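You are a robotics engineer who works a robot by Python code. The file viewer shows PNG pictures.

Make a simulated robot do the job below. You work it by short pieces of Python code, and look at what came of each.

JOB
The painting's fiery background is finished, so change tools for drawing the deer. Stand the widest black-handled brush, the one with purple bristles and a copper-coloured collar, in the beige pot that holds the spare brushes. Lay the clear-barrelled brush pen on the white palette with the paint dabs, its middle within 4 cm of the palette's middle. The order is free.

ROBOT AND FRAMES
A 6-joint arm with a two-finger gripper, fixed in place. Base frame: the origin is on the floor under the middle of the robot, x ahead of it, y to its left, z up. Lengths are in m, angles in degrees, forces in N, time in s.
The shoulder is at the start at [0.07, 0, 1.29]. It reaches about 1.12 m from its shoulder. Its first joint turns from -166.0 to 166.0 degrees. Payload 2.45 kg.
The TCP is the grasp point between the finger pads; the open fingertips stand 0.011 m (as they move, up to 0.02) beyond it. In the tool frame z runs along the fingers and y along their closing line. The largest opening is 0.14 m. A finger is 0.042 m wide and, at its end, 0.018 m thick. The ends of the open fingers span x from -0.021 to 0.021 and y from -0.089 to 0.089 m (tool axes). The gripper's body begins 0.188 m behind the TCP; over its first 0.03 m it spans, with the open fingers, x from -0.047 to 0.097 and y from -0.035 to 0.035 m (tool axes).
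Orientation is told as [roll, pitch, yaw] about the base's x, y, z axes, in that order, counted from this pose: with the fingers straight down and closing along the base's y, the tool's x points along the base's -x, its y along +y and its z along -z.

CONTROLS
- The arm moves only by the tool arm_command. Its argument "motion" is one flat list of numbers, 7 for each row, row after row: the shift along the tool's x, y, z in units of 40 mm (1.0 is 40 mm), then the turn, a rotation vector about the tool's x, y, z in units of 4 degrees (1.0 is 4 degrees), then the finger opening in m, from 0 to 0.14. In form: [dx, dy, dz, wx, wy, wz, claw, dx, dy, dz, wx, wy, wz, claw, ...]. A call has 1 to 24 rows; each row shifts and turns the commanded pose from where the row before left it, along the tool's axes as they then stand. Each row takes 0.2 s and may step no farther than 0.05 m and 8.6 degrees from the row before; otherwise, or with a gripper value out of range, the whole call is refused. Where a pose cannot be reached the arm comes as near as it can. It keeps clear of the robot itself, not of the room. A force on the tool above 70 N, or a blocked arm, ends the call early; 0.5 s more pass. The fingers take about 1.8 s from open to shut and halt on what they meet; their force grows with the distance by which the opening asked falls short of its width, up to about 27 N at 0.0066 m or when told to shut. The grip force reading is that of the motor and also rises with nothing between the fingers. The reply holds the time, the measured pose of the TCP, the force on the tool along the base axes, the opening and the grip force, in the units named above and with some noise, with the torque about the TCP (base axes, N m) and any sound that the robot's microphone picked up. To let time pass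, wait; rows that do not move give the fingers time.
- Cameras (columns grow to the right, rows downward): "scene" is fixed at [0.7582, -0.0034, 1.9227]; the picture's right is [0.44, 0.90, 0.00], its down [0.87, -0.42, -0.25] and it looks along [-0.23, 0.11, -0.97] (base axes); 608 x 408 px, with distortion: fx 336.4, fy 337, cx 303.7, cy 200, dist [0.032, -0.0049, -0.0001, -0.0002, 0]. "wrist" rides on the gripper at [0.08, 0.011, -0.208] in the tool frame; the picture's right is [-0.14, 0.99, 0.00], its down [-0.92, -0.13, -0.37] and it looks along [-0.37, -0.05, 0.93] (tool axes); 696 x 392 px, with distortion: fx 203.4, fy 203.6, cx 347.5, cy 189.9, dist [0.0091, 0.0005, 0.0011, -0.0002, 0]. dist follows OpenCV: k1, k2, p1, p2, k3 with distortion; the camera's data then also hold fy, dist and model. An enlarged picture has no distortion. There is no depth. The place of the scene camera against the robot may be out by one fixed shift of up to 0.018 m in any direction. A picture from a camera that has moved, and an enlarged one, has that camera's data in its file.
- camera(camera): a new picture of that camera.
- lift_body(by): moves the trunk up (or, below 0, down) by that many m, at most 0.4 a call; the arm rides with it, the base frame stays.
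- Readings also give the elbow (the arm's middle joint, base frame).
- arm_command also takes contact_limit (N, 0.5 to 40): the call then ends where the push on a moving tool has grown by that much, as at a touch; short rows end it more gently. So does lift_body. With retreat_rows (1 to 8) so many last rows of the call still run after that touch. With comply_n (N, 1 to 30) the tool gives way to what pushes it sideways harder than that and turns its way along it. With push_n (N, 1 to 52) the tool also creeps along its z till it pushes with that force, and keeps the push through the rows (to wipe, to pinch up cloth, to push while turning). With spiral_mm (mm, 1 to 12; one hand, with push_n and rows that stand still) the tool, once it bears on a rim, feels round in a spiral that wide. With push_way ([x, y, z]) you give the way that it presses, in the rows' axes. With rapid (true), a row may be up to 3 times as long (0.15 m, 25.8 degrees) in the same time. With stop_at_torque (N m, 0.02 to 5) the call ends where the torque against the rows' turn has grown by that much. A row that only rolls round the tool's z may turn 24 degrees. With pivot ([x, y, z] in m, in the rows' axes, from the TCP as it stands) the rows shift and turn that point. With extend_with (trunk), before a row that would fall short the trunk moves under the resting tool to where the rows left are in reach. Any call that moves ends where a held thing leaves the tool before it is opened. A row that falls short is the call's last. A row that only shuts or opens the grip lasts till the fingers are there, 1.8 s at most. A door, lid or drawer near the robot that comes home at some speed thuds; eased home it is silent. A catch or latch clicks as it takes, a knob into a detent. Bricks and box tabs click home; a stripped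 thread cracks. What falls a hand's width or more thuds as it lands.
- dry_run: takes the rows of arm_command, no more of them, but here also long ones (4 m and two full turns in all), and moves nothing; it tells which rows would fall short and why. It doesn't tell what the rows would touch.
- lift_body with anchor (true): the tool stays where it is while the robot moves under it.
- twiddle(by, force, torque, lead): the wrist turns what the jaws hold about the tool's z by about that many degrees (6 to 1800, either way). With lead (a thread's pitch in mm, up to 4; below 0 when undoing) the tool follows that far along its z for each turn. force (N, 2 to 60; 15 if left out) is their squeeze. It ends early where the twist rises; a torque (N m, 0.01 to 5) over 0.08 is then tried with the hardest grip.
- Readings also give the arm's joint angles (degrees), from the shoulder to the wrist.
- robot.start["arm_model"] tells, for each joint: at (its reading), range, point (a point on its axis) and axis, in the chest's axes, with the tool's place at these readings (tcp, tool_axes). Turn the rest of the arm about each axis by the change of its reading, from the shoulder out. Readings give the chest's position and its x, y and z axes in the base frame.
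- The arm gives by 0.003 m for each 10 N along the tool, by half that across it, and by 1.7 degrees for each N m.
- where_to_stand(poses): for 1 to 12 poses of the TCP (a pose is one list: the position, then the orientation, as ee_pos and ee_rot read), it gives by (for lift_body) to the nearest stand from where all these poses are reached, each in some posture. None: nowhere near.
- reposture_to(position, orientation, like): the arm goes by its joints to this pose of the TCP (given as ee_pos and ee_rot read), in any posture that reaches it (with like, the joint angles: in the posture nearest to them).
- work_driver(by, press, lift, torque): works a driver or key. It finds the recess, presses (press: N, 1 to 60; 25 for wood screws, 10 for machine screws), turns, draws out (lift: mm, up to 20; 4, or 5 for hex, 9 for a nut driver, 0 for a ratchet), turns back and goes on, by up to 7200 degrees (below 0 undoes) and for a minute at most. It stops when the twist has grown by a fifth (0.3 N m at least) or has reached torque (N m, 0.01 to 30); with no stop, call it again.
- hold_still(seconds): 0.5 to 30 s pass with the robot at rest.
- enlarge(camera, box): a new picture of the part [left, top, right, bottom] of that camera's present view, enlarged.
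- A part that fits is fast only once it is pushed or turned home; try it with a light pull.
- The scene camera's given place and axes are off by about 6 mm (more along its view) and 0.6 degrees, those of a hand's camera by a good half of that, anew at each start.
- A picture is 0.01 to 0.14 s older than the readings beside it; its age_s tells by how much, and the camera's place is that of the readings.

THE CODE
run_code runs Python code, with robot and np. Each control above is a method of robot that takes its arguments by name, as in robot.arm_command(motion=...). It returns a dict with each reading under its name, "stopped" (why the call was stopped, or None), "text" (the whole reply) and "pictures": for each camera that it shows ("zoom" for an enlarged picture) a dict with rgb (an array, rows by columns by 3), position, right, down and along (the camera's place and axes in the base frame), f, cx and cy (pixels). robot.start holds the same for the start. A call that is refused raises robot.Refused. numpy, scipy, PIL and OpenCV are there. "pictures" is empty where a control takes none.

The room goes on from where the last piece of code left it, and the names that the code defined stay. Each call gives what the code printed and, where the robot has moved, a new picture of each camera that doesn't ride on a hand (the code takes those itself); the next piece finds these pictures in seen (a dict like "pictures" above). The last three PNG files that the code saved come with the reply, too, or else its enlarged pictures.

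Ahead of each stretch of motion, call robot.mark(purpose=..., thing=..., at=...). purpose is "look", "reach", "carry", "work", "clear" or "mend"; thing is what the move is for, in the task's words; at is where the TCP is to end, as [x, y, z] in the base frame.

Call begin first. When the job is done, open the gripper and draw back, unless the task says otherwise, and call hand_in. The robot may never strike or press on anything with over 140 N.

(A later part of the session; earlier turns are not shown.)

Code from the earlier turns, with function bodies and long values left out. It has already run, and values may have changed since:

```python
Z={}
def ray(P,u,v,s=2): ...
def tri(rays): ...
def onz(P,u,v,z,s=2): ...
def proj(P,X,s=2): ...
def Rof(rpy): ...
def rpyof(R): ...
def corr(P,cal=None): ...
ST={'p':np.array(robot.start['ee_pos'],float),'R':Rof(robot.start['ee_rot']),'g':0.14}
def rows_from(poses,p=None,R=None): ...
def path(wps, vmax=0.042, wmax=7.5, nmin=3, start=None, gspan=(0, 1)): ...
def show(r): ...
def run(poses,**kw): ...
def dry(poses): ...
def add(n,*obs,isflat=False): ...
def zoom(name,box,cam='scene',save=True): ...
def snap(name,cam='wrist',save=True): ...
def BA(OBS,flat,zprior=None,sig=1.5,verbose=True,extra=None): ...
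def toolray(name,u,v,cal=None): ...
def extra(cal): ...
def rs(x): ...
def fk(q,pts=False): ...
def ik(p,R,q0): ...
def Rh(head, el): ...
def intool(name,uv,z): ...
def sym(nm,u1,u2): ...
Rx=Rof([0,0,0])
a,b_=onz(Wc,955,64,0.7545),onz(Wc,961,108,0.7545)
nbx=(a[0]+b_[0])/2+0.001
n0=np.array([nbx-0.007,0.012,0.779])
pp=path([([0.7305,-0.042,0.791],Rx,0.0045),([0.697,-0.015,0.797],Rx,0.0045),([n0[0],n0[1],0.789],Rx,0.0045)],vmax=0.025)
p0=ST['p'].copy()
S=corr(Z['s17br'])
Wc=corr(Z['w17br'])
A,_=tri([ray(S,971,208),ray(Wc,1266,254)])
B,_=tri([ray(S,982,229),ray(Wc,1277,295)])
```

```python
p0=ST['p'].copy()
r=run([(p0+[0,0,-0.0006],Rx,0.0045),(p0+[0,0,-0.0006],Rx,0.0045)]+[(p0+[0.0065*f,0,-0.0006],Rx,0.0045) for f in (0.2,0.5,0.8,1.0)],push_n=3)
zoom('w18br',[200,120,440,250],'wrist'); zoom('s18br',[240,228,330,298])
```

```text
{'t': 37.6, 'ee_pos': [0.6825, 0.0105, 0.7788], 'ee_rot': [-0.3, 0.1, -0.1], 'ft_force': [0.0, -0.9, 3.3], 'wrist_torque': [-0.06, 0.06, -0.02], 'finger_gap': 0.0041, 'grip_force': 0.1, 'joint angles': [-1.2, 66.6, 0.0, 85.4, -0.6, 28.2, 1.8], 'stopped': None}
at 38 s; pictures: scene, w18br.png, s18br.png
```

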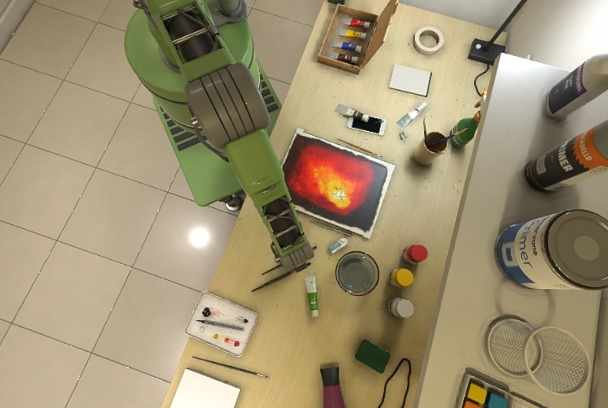

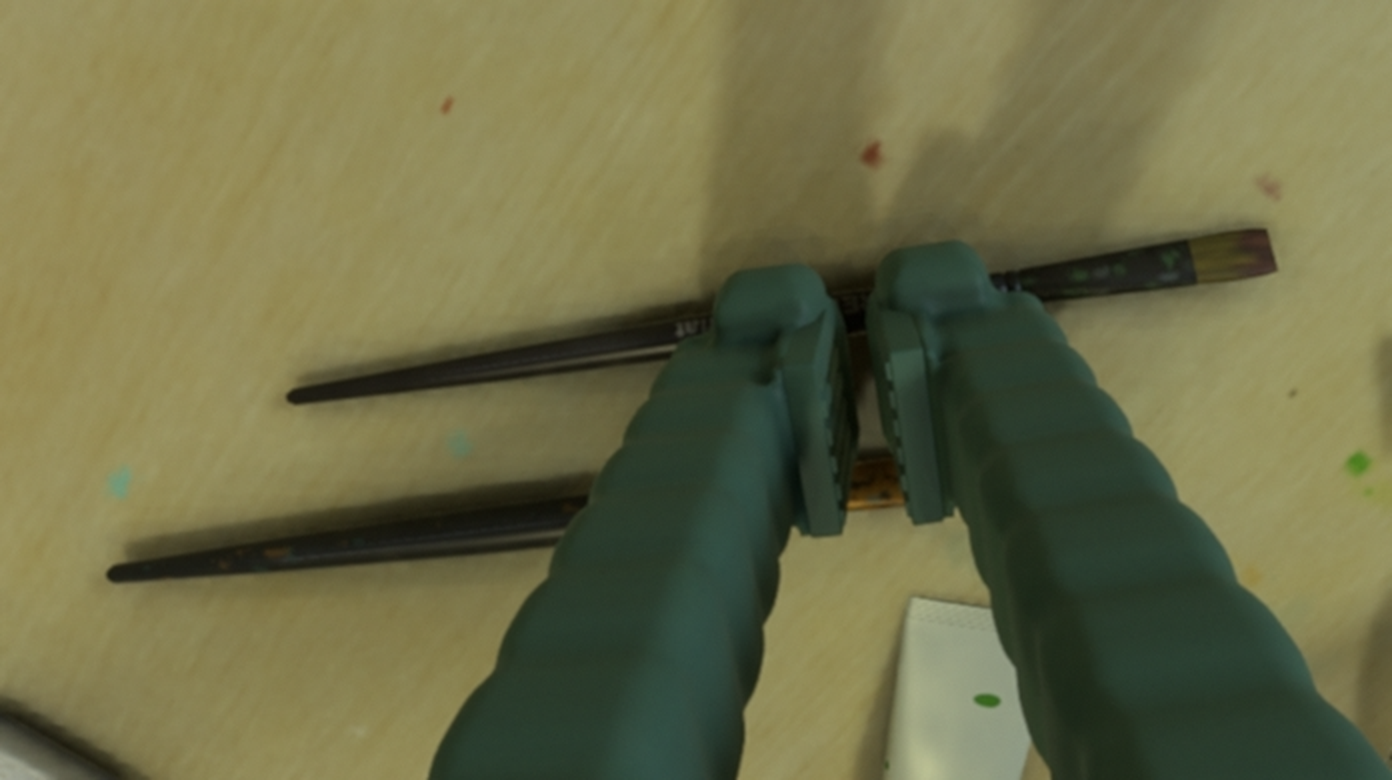

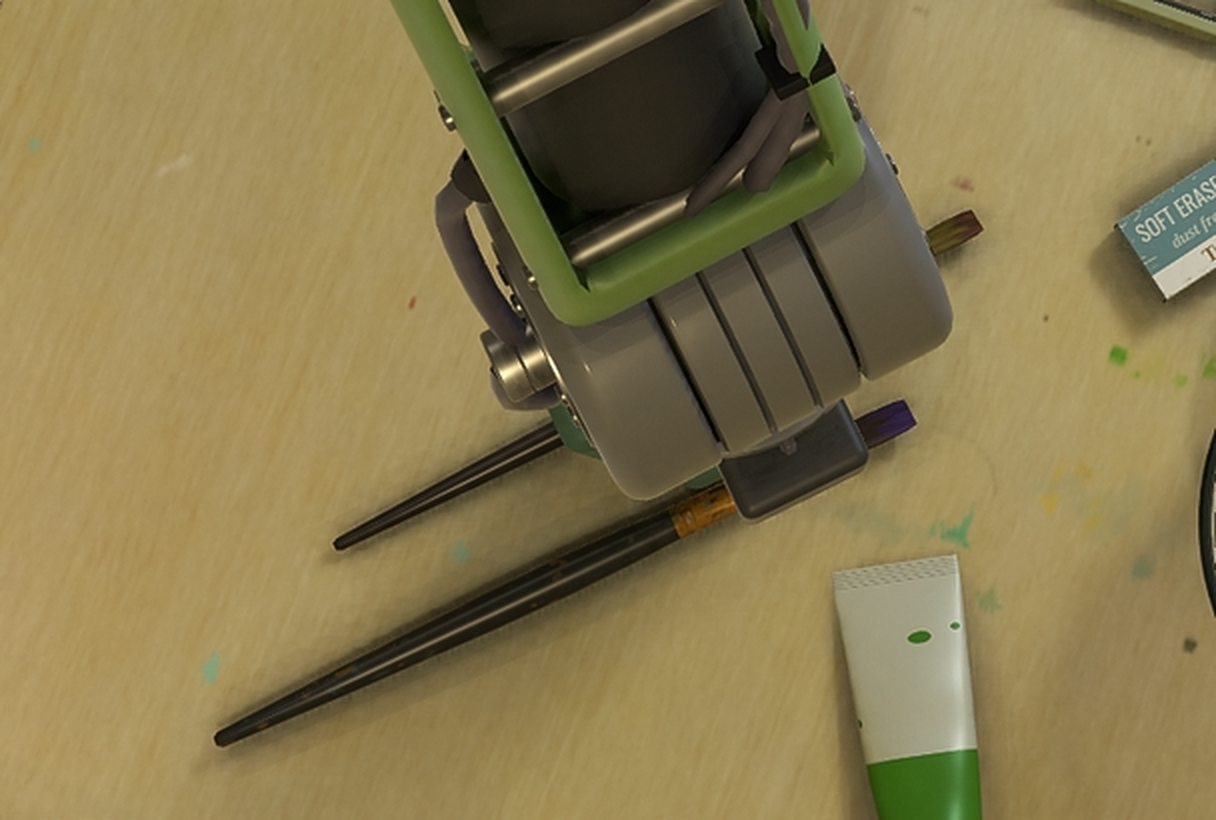

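```python
p0=ST['p'].copy()
r=run([(p0+[0.0065*f,0,0],Rx,0.0045) for f in (0.2,0.5,0.8,1.0)])
zoom('w19br',[200,120,440,250],'wrist'); zoom('s19br',[240,228,330,298])
```

```text
{'t': 38.7, 'ee_pos': [0.6913, 0.0102, 0.7785], 'ee_rot': [-0.3, 0.1, 0.0], 'ft_force': [0.3, -1.4, 2.3], 'wrist_torque': [-0.08, 0.09, 0.03], 'finger_gap': 0.0041, 'grip_force': 0.3, 'joint angles': [-1.1, 67.1, 0.0, 83.8, -0.6, 29.1, 1.7], 'stopped': None}
at 39 s; pictures: scene, w19br.png, s19br.png
```

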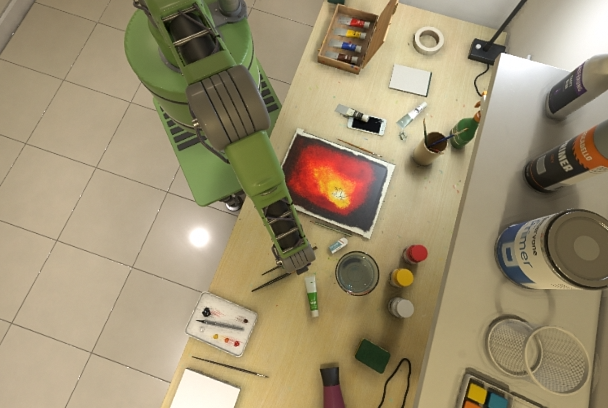

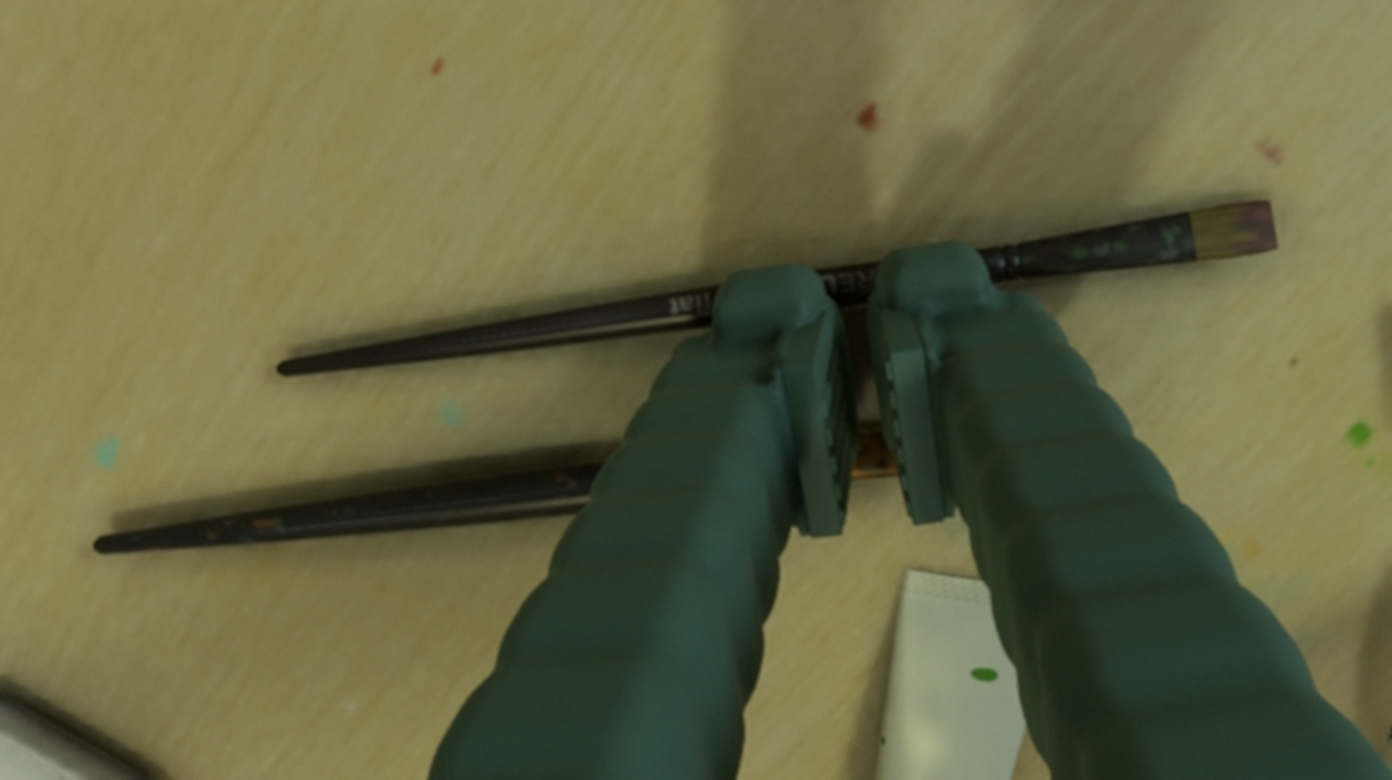

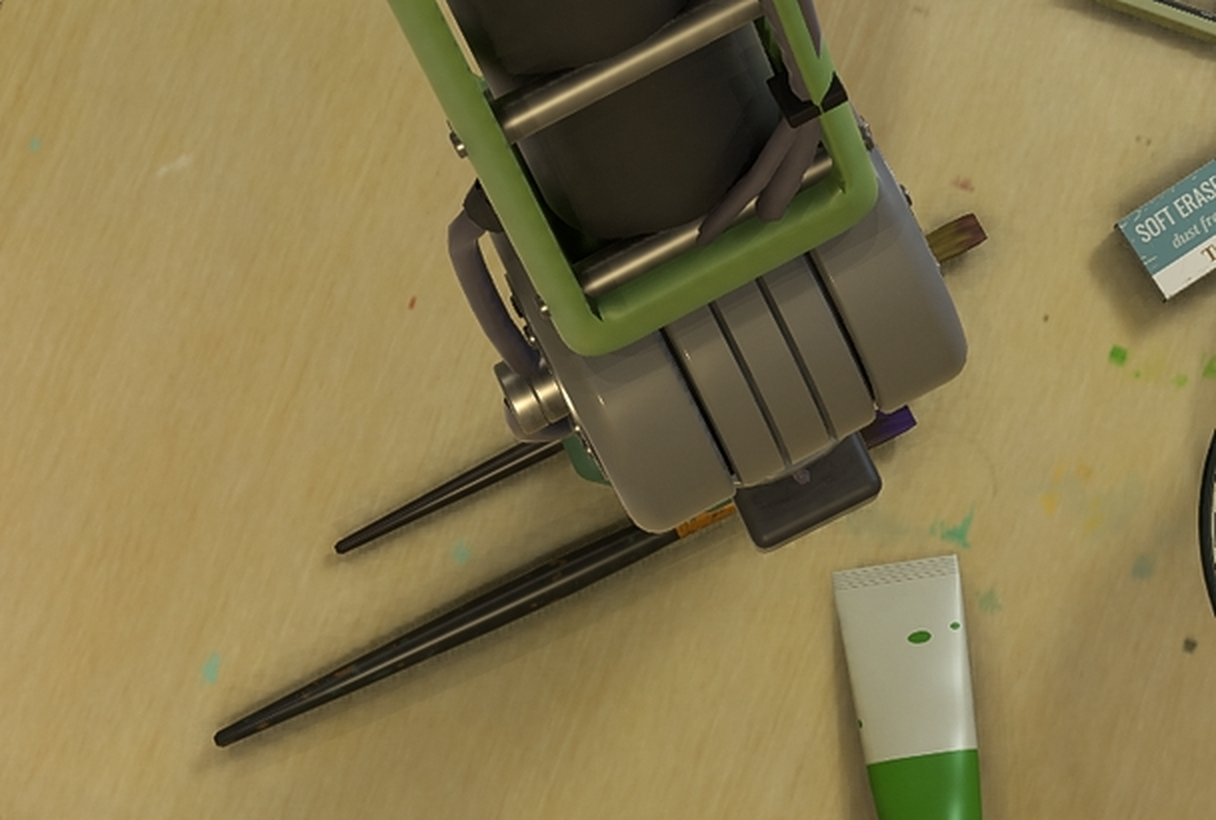

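```python
zoom('s19tip',[300,236,330,256]); zoom('w19tip',[400,145,450,175],'wrist')
S=corr(Z['s19br']); Wc=corr(Z['w19br'])
A,_=tri([ray(S,975,213),ray(Wc,1270,200)]); B,_=tri([ray(S,988,238),ray(Wc,1278,248)]); print(A,B,np.degrees(np.arctan2(B[2]-A[2],B[0]-A[0])),np.linalg.norm(B-A))
print(onz(Wc,278,369,0.7525),onz(Wc,660,313,0.754))
```

```text
[0.6693 0.0967 0.7478] [0.6779 0.0964 0.7533] 32.48762282584071 0.010175166081804975
[ 0.6736 -0.1104  0.7525] [ 0.6728 -0.0284  0.754 ]
at 39 s; pictures: s19tip.png, w19tip.png
```

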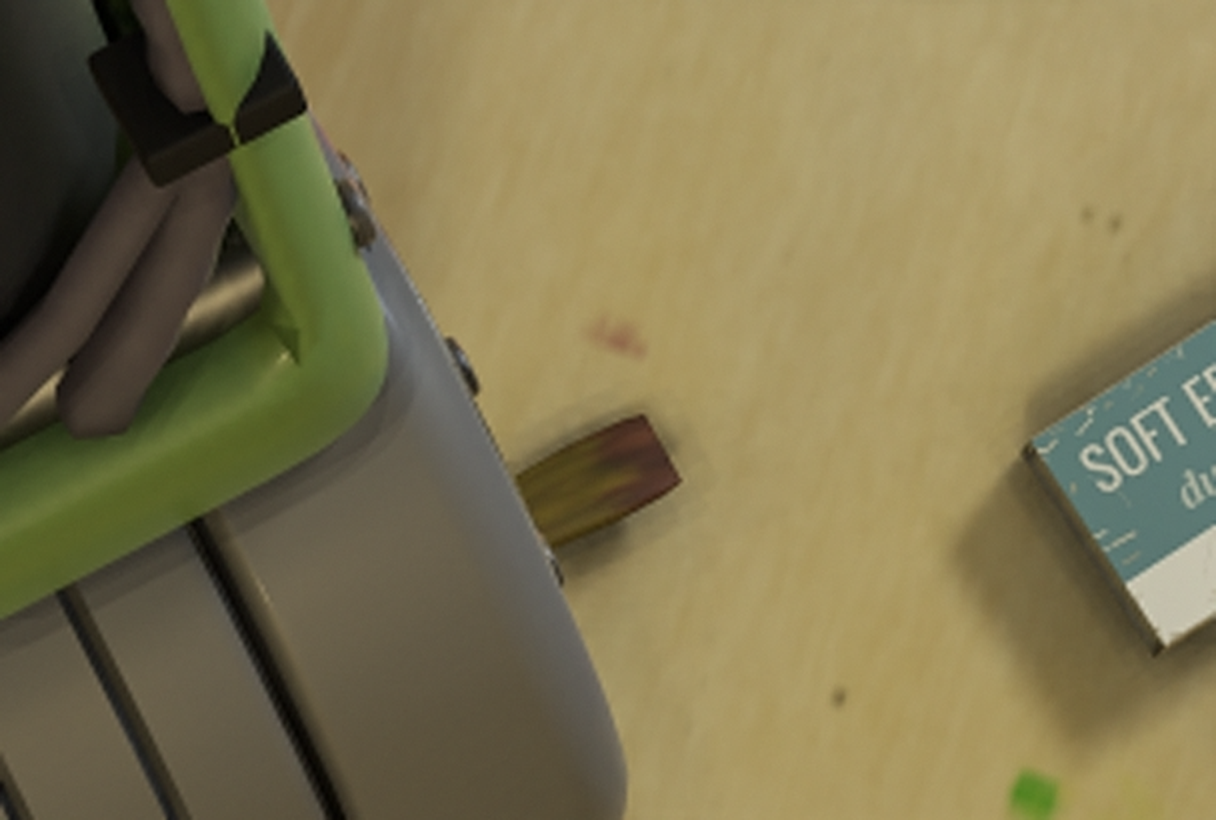

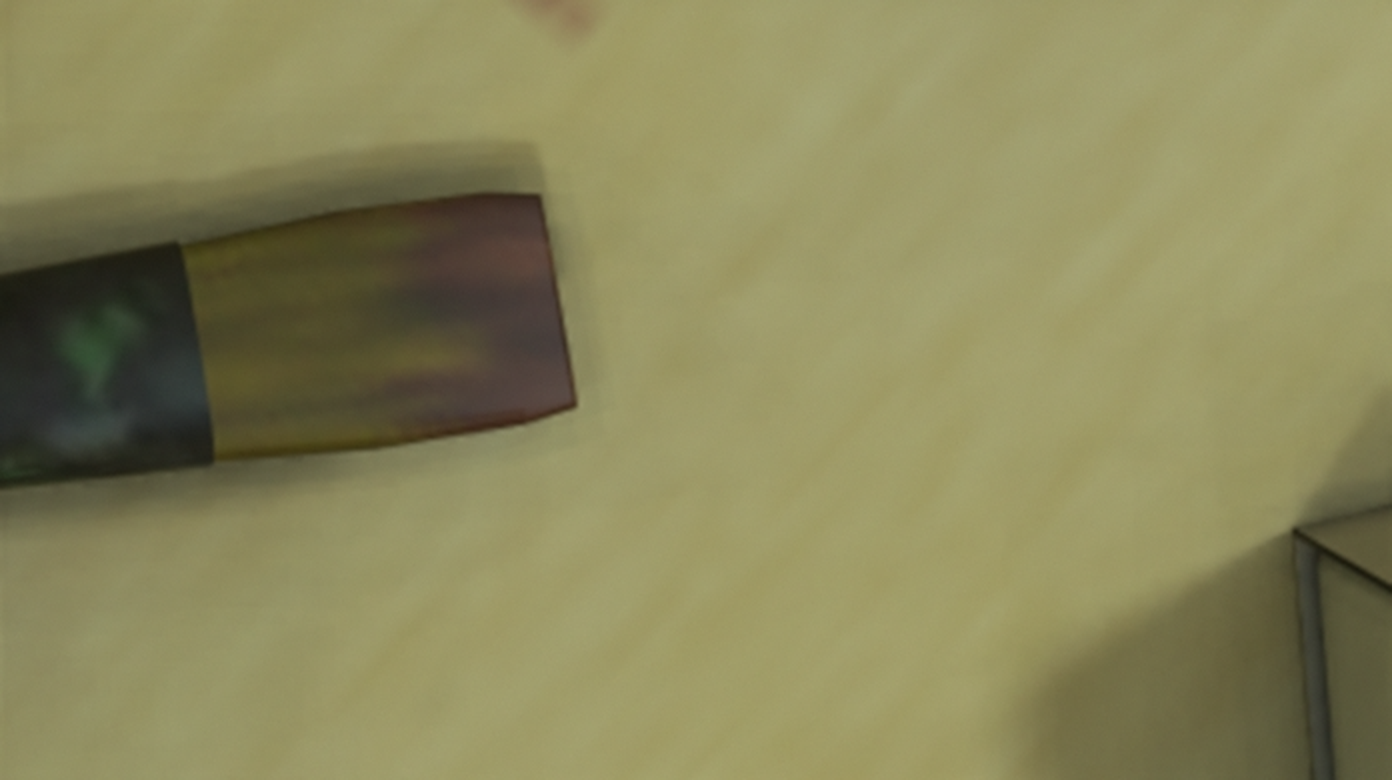

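```python
print('eraser',onz(S,1115,228,0.762),onz(S,1165,298,0.762),'ferrule end',onz(Wc,1190,237,0.754))
ST['p']=np.array([0.6905,0.012,0.778])
h0=np.array([0.675,0.089,0.774])
robot.mark(purpose='mend',thing='neighbouring black brush (press its flat collar level)',at=[float(x) for x in h0])
pp=path([([0.6905,0.012,0.789],Rx,0.0045),([0.683,0.05,0.795],Rx,0.0045),([h0[0],h0[1],0.786],Rx,0.0045)],vmax=0.025)
r=run(pp)
zoom('w20br',[180,120,420,250],'wrist')
r=run([(np.array([h0[0],h0[1],z]),Rx,0.0045) for z in (0.782,0.779,0.777,0.775,0.7735,0.772,0.771,0.770)],contact_limit=2.5)
zoom('w21br',[180,120,420,250],'wrist')
```

```text
eraser [0.6924 0.1294 0.762 ] [0.7165 0.1331 0.762 ] ferrule end [0.6727 0.0792 0.754 ]
{'t': 40.3, 'ee_pos': [0.6729, 0.0878, 0.7874], 'ee_rot': [-0.3, 0.0, 0.0], 'ft_force': [-0.5, 0.0, 0.6], 'wrist_torque': [-0.03, -0.01, 0.02], 'finger_gap': 0.0041, 'grip_force': 0.2, 'joint angles': [-8.5, 65.3, 0.0, 86.9, -0.7, 27.9, 9.1], 'stopped': None}
{'t': 42.1, 'ee_pos': [0.6735, 0.088, 0.7738], 'ee_rot': [-0.2, 0.0, 0.0], 'ft_force': [-0.2, -0.6, 0.9], 'wrist_torque': [0.01, 0.03, -0.04], 'finger_gap': 0.0041, 'grip_force': 0.0, 'joint angles': [-8.4, 66.9, 0.0, 85.8, -0.5, 27.3, 8.9], 'stopped': "stopped in row 7: the force on the tool changed by as much as was asked; the commanded pose now lies on the row's line, as far along as the tool got"}
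["stopped in row 7: the force on the tool changed by as much as was asked; the commanded pose now lies on the row's line, as far along as the tool got"]
at 42 s; pictures: scene, w20br.png, w21br.png
```

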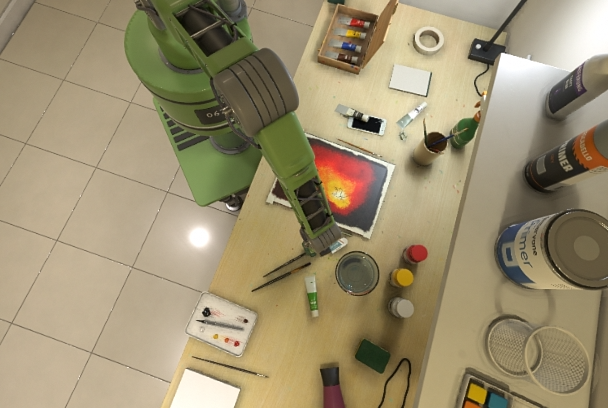

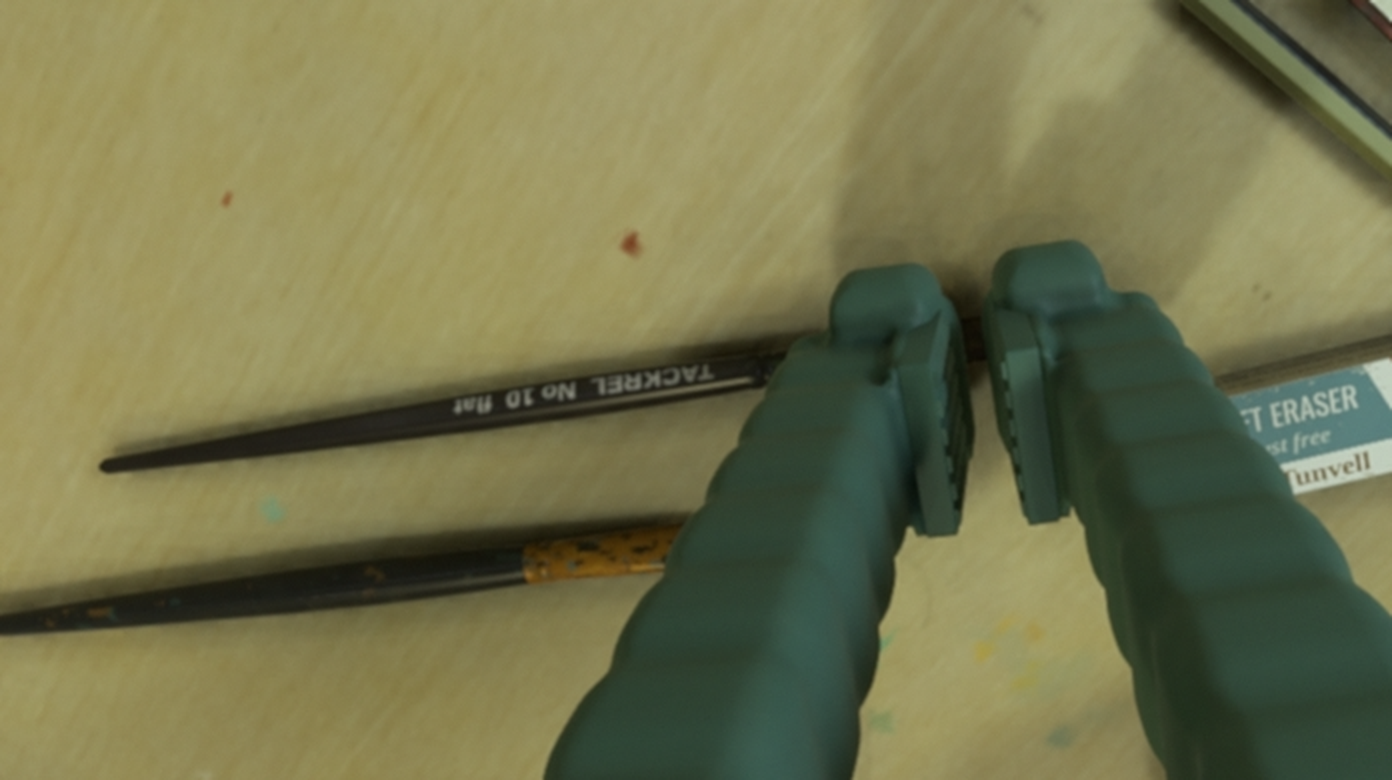

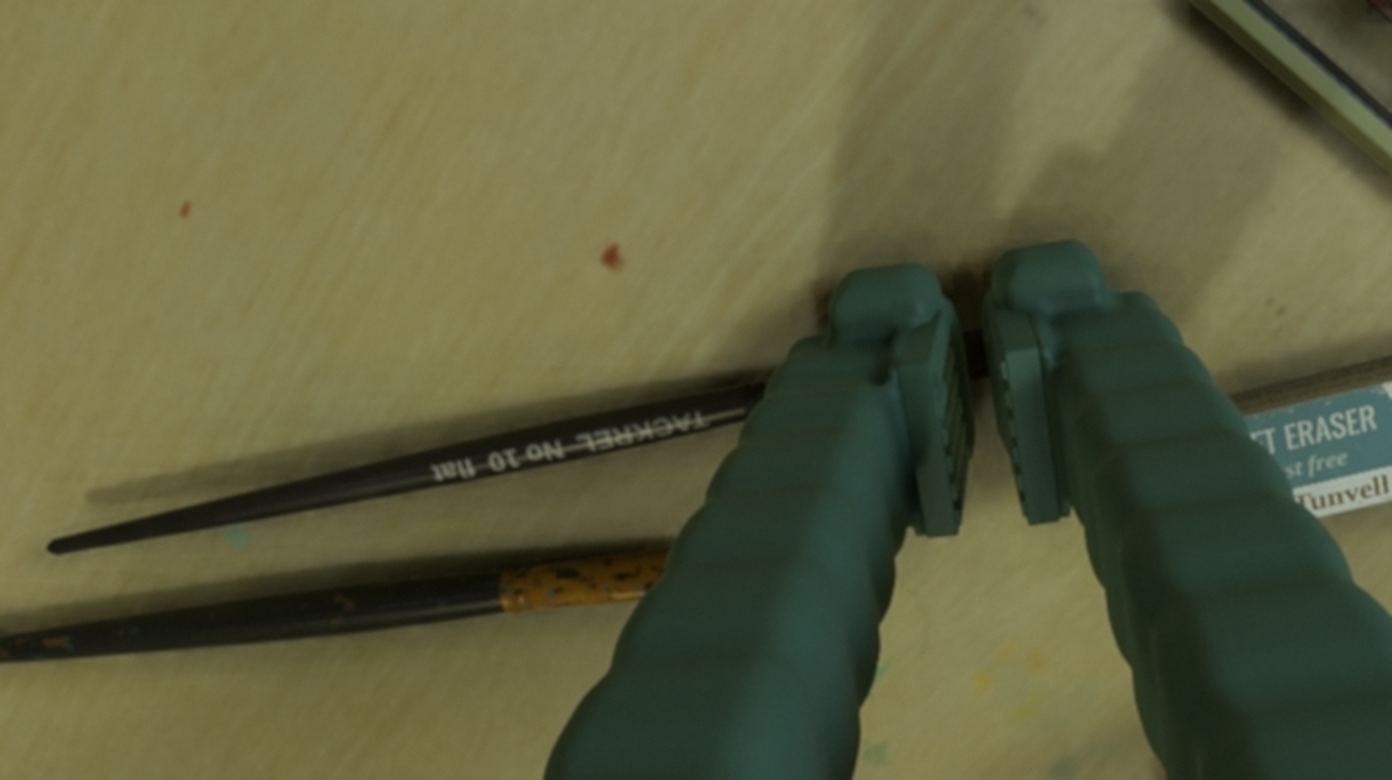

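```python
ST['p']=np.array([h0[0],h0[1],0.7737]); ST['R']=Rx
Rg=Rof([0,0,89])
g2=np.array([0.711,-0.027,0.770])
robot.mark(purpose='reach',thing='widest black-handled brush',at=[float(x) for x in g2])
pp=[(ST['p']+[0,0,0.002],Rx,0.0045),(ST['p']+[0,0,0.006],Rx,0.0045),(ST['p']+[0,0,0.016],Rx,0.0045)]
pp+=path([([0.682,0.06,0.806],Rof([0,0,20]),0.008),([0.707,-0.015,0.803],Rof([0,0,78]),0.016),([g2[0],g2[1],0.788],Rg,0.016)],start=pp[-1])
print(len(pp)); dry(pp)
r=run(pp)
zoom('w22br',[270,70,430,270],'wrist'); zoom('s22br',[240,228,330,298])
```

```text
16
every row is in reach
{'t': 46.2, 'ee_pos': [0.7119, -0.0289, 0.7882], 'ee_rot': [-0.1, -0.1, 89.2], 'ft_force': [-0.7, 0.5, 0.1], 'wrist_torque': [0.02, 0.03, 0.0], 'finger_gap': 0.0159, 'grip_force': 0.1, 'joint angles': [2.6, 67.8, 0.0, 79.6, 0.2, 32.4, -91.9], 'stopped': None}
at 46 s; pictures: scene, w22br.png, s22br.png
```

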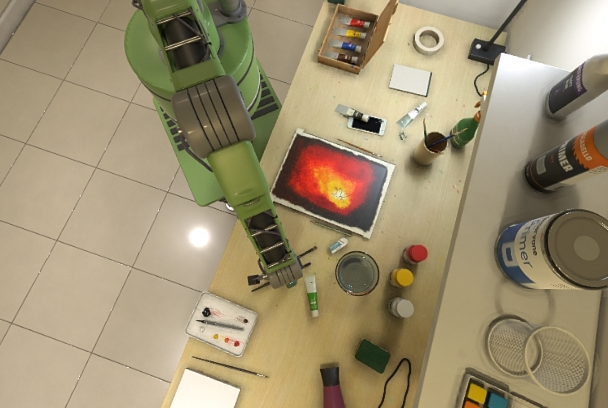

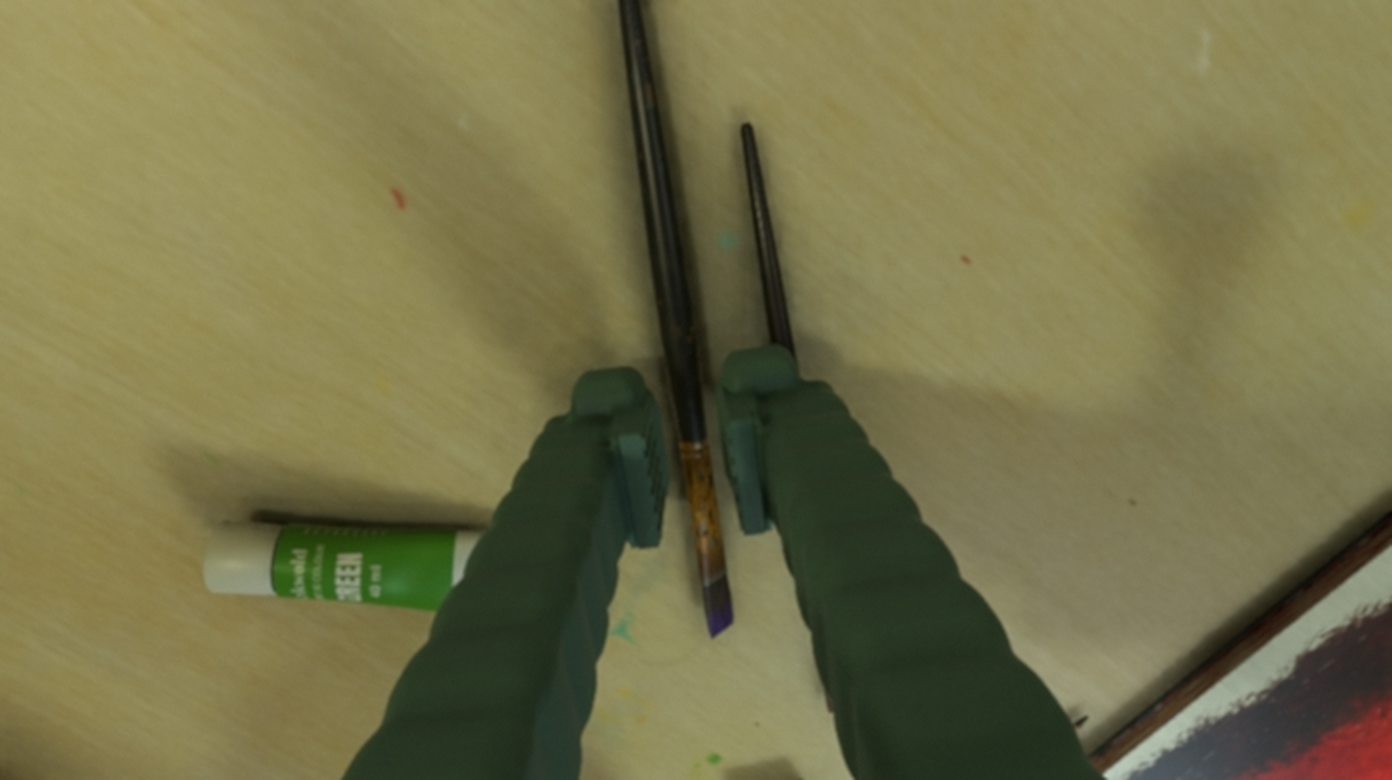

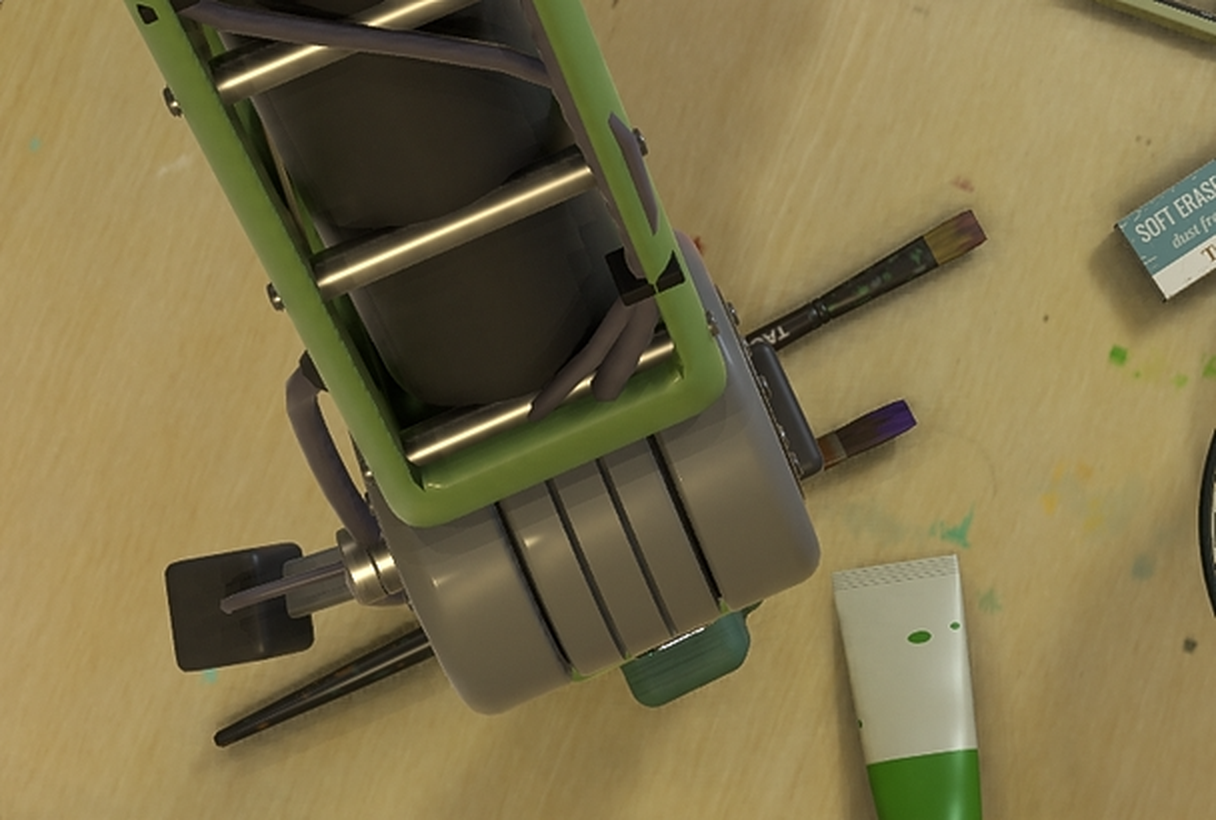

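```python
for n,u,z in [('p',(633,20),0.756),('p',(668,270),0.7555),('p',(684,380),0.7553),('pfer',(693,443),0.7575),('pbri',(715,577),0.754),('nend',(746,124),0.753),('n',(779,325),0.7535)]:
    print(n,*intool('w22br',u,z))
S=corr(Z['s22br']); print(onz(S,980,225,0.754),onz(S,820,310,0.754),onz(S,765,338,0.754))
for u in [(724,385),(797,372)]:
    o,d=toolray('w22br',*u); print(o+d*(0.012-o[2])/d[2])
for u in [(573,400),(648,392)]:
    o,d=toolray('w22br',*u); print(o+d*(0.012-o[2])/d[2])
```

```text
p [ 0.7083 -0.1412  0.756 ] [0.1124 0.0021 0.032 ]
p [ 0.7101 -0.0755  0.7555] [0.0467 0.0012 0.0326]
p [ 0.7109 -0.0413  0.7553] [0.0125 0.0009 0.0329]
pfer [ 0.7113 -0.0209  0.7575] [-0.008   0.0007  0.0307]
pbri [0.7118 0.031  0.754 ] [-0.0599  0.001   0.0343]
nend [ 0.6818 -0.1113  0.753 ] [0.0828 0.029  0.035 ]
n [ 0.6793 -0.0534  0.7535] [0.025  0.0323 0.0346]
[0.6738 0.0955 0.754 ] [0.6754 0.0431 0.754 ] [0.6756 0.0253 0.754 ]
[0.0152 0.0129 0.012 ]
[0.016 0.034 0.012]
[ 0.0172 -0.0309  0.012 ]
[ 0.0164 -0.009   0.012 ]
at 46 s; pictures: none, as the robot has not moved
```

```python
Rg=Rof([0,0,89.3])
r=run([(np.array([0.712,-0.0265,0.784]),Rg,0.016),(np.array([0.7125,-0.026,0.780]),Rg,0.016),(np.array([0.7125,-0.026,0.777]),Rg,0.016),(np.array([0.7125,-0.026,0.775]),Rg,0.016)],contact_limit=2.5)
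zoom('w23br',[305,120,405,225],'wrist')
```

```text
{'t': 47.4, 'ee_pos': [0.7122, -0.0256, 0.7739], 'ee_rot': [-0.1, -0.1, 89.6], 'ft_force': [0.1, -0.8, 0.9], 'wrist_torque': [0.02, 0.03, 0.0], 'finger_gap': 0.0159, 'grip_force': 0.0, 'joint angles': [2.4, 69.5, 0.0, 78.2, 0.2, 32.1, -92.2], 'stopped': None}
at 47 s; pictures: scene, w23br.png
```

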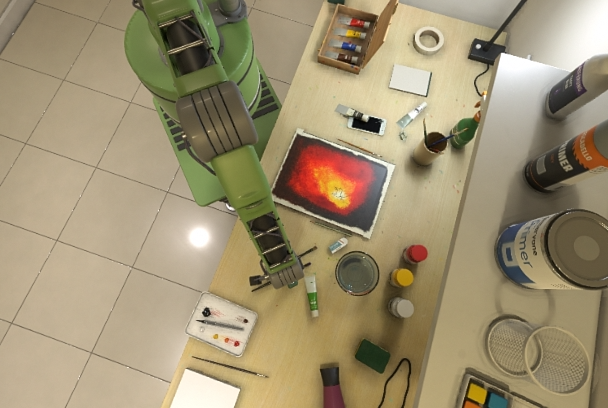

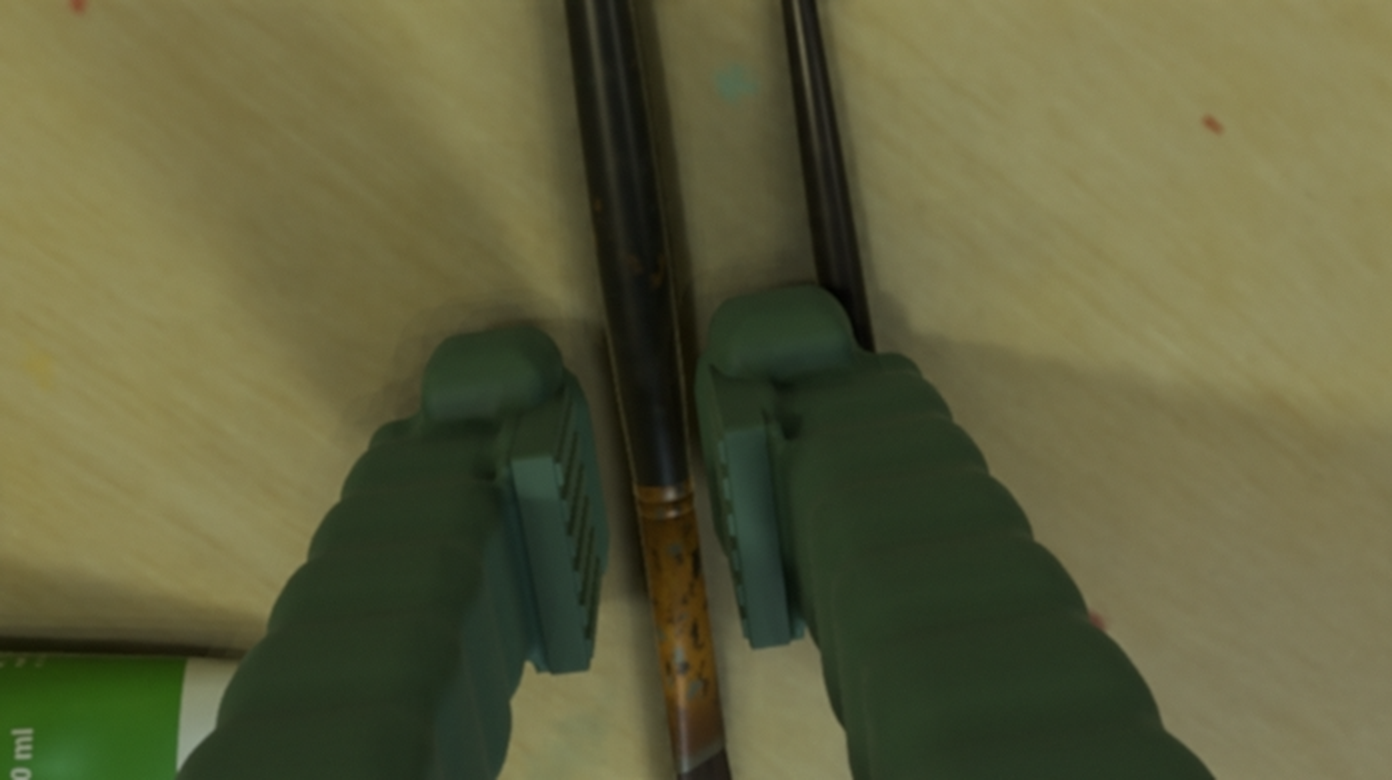

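```python
r=run([(np.array([x,-0.0265,z]),Rg,0.016) for x,z in ((0.7145,0.7745),(0.7165,0.773),(0.717,0.7715),(0.717,0.7705),(0.717,0.7695))],contact_limit=3)
zoom('w24br',[305,120,405,225],'wrist')
```

```text
{'t': 48.8, 'ee_pos': [0.7166, -0.028, 0.7698], 'ee_rot': [-0.1, -0.1, 89.6], 'ft_force': [-0.1, 0.1, 2.2], 'wrist_torque': [-0.03, 0.01, 0.0], 'finger_gap': 0.0159, 'grip_force': 0.3, 'joint angles': [2.5, 70.5, 0.0, 76.8, 0.2, 32.6, -92.2], 'stopped': None}
at 49 s; pictures: scene, w24br.png
```

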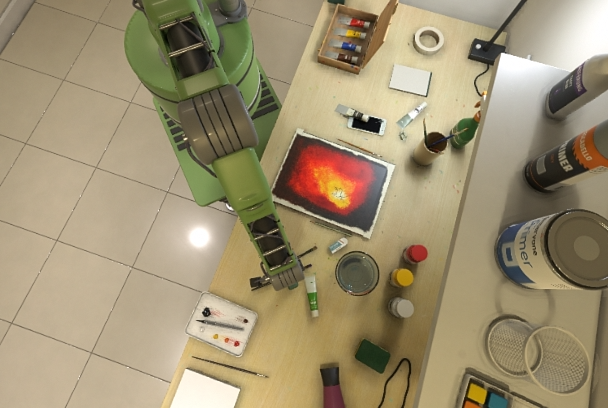

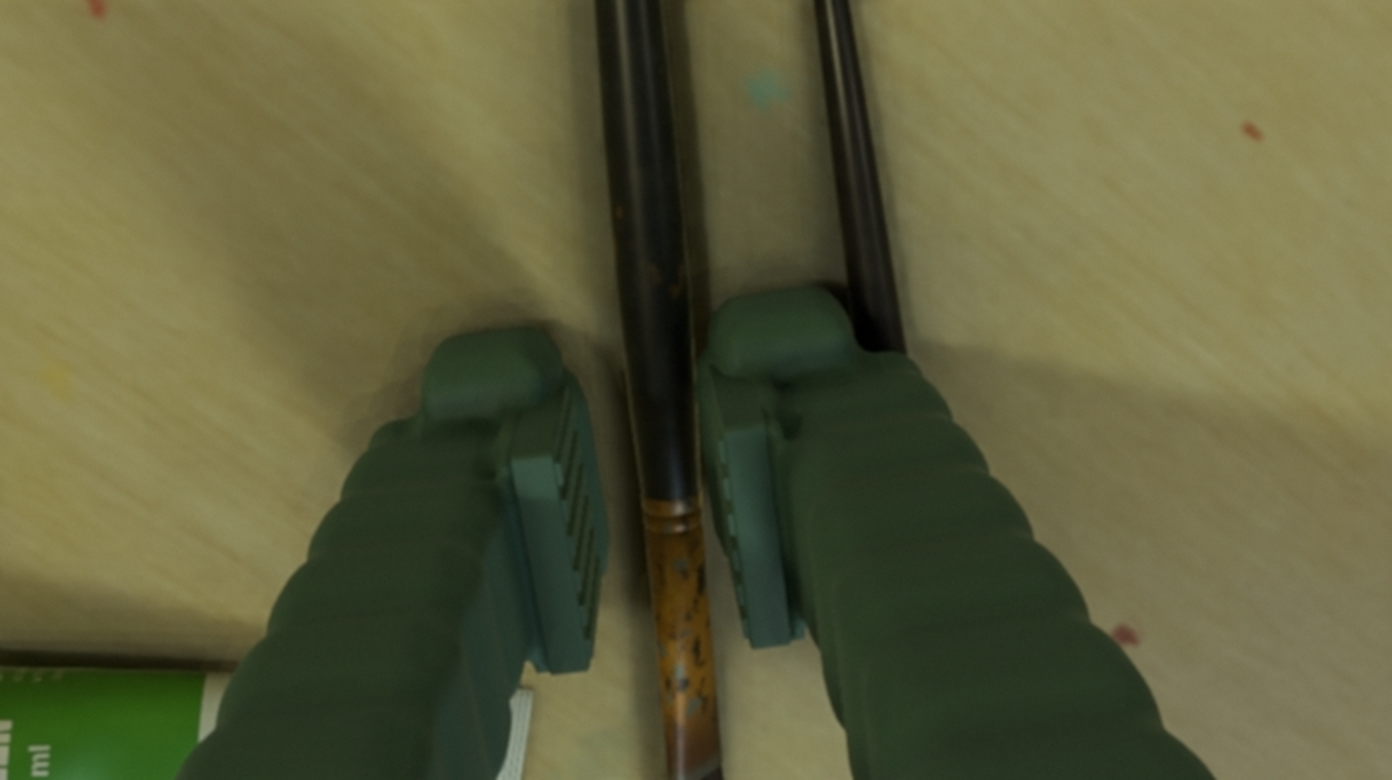

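```python
r=run([(ST['p'],ST['R'],0.0065)])
zoom('w25br',[305,120,405,225],'wrist'); zoom('w25all',[250,40,450,290],'wrist')
```

```text
{'t': 49.6, 'ee_pos': [0.7168, -0.0281, 0.7703], 'ee_rot': [-0.1, -0.1, 89.5], 'ft_force': [1.3, 1.0, 1.6], 'wrist_torque': [0.02, -0.02, -0.05], 'finger_gap': 0.0084, 'grip_force': 4.2, 'joint angles': [2.5, 70.4, 0.0, 76.9, 0.2, 32.6, -92.2], 'stopped': None}
['mean force: [-0.13, 0.2, 0.82]']
at 50 s; pictures: scene, w25br.png, w25all.png
```

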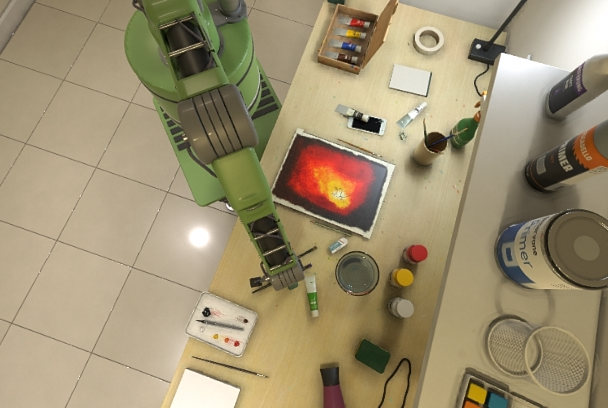

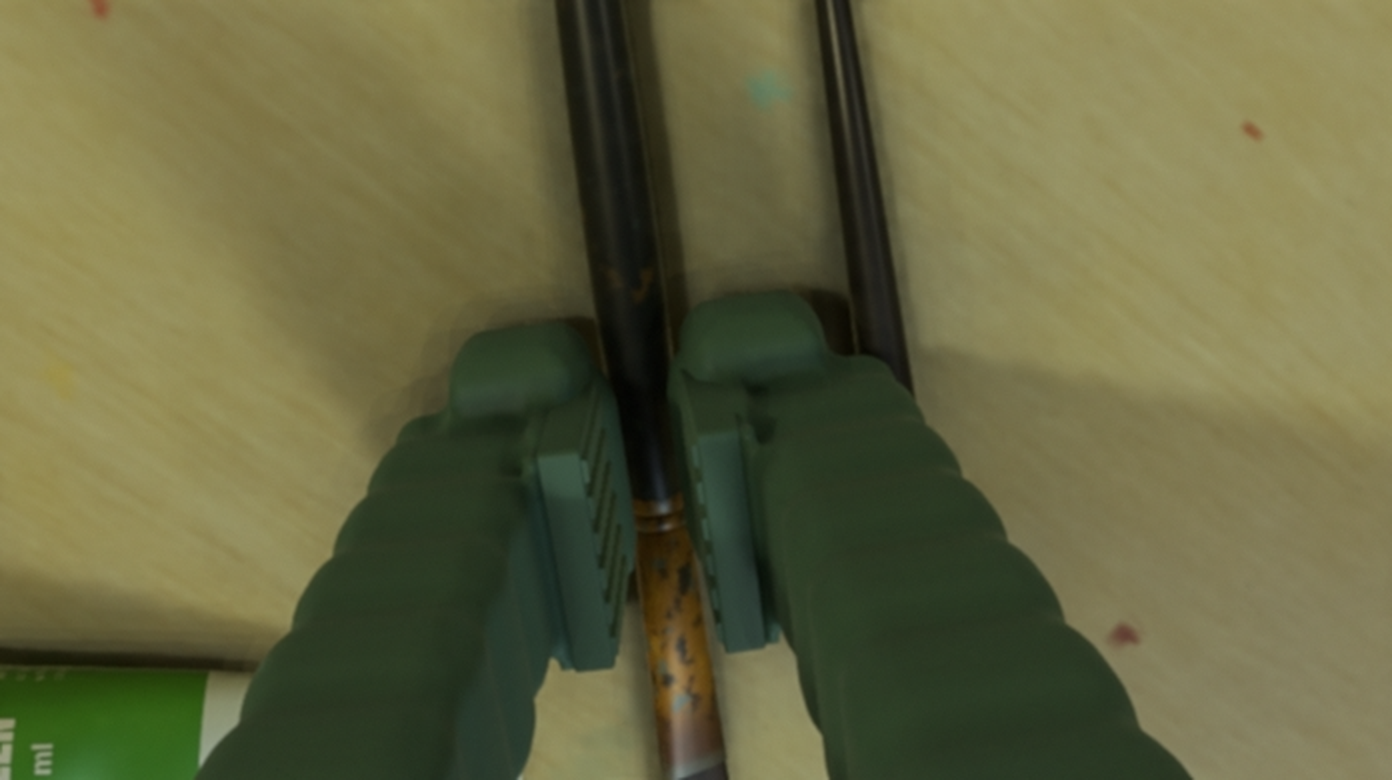

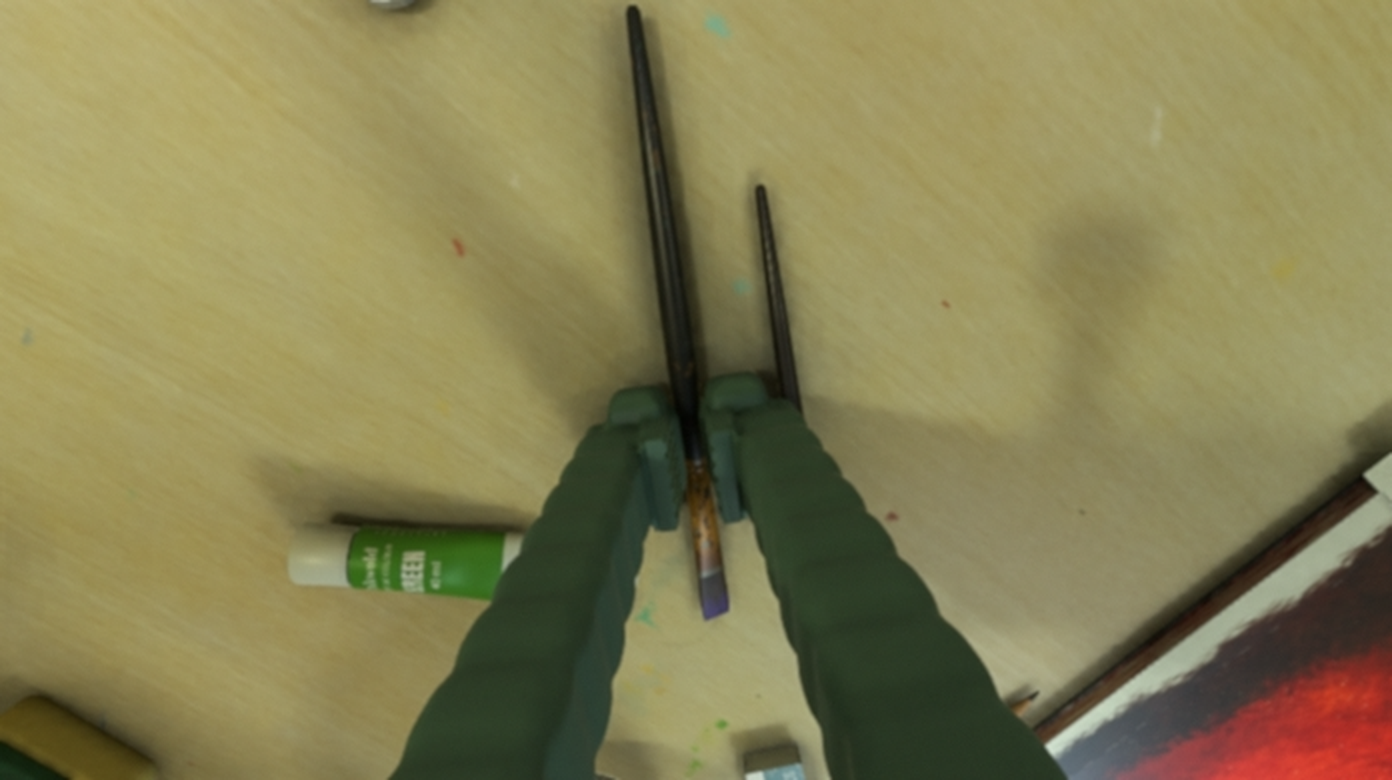

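```python
robot.mark(purpose='carry',thing='widest black-handled brush',at=[0.545,0.595,0.895])
p0=ST['p'].copy()
r=run([(p0+[0,0,z],Rg,0.0065) for z in (0.002,0.007,0.014,0.02)])
zoom('w26br',[305,120,405,225],'wrist'); zoom('w26all',[250,40,450,290],'wrist')
```

```text
{'t': 50.8, 'ee_pos': [0.716, -0.0272, 0.7804], 'ee_rot': [-0.1, -0.1, 89.6], 'ft_force': [0.1, 0.1, -0.3], 'wrist_torque': [-0.02, -0.01, 0.0], 'finger_gap': 0.0062, 'grip_force': 0.2, 'joint angles': [2.5, 69.2, 0.0, 77.6, 0.2, 33.1, -92.2], 'stopped': 'stopped in row 4: the held thing left the tool; the commanded pose is now the measured one'}
['stopped in row 4: the held thing left the tool; the commanded pose is now the measured one']
at 51 s; pictures: scene, w26br.png, w26all.png
```

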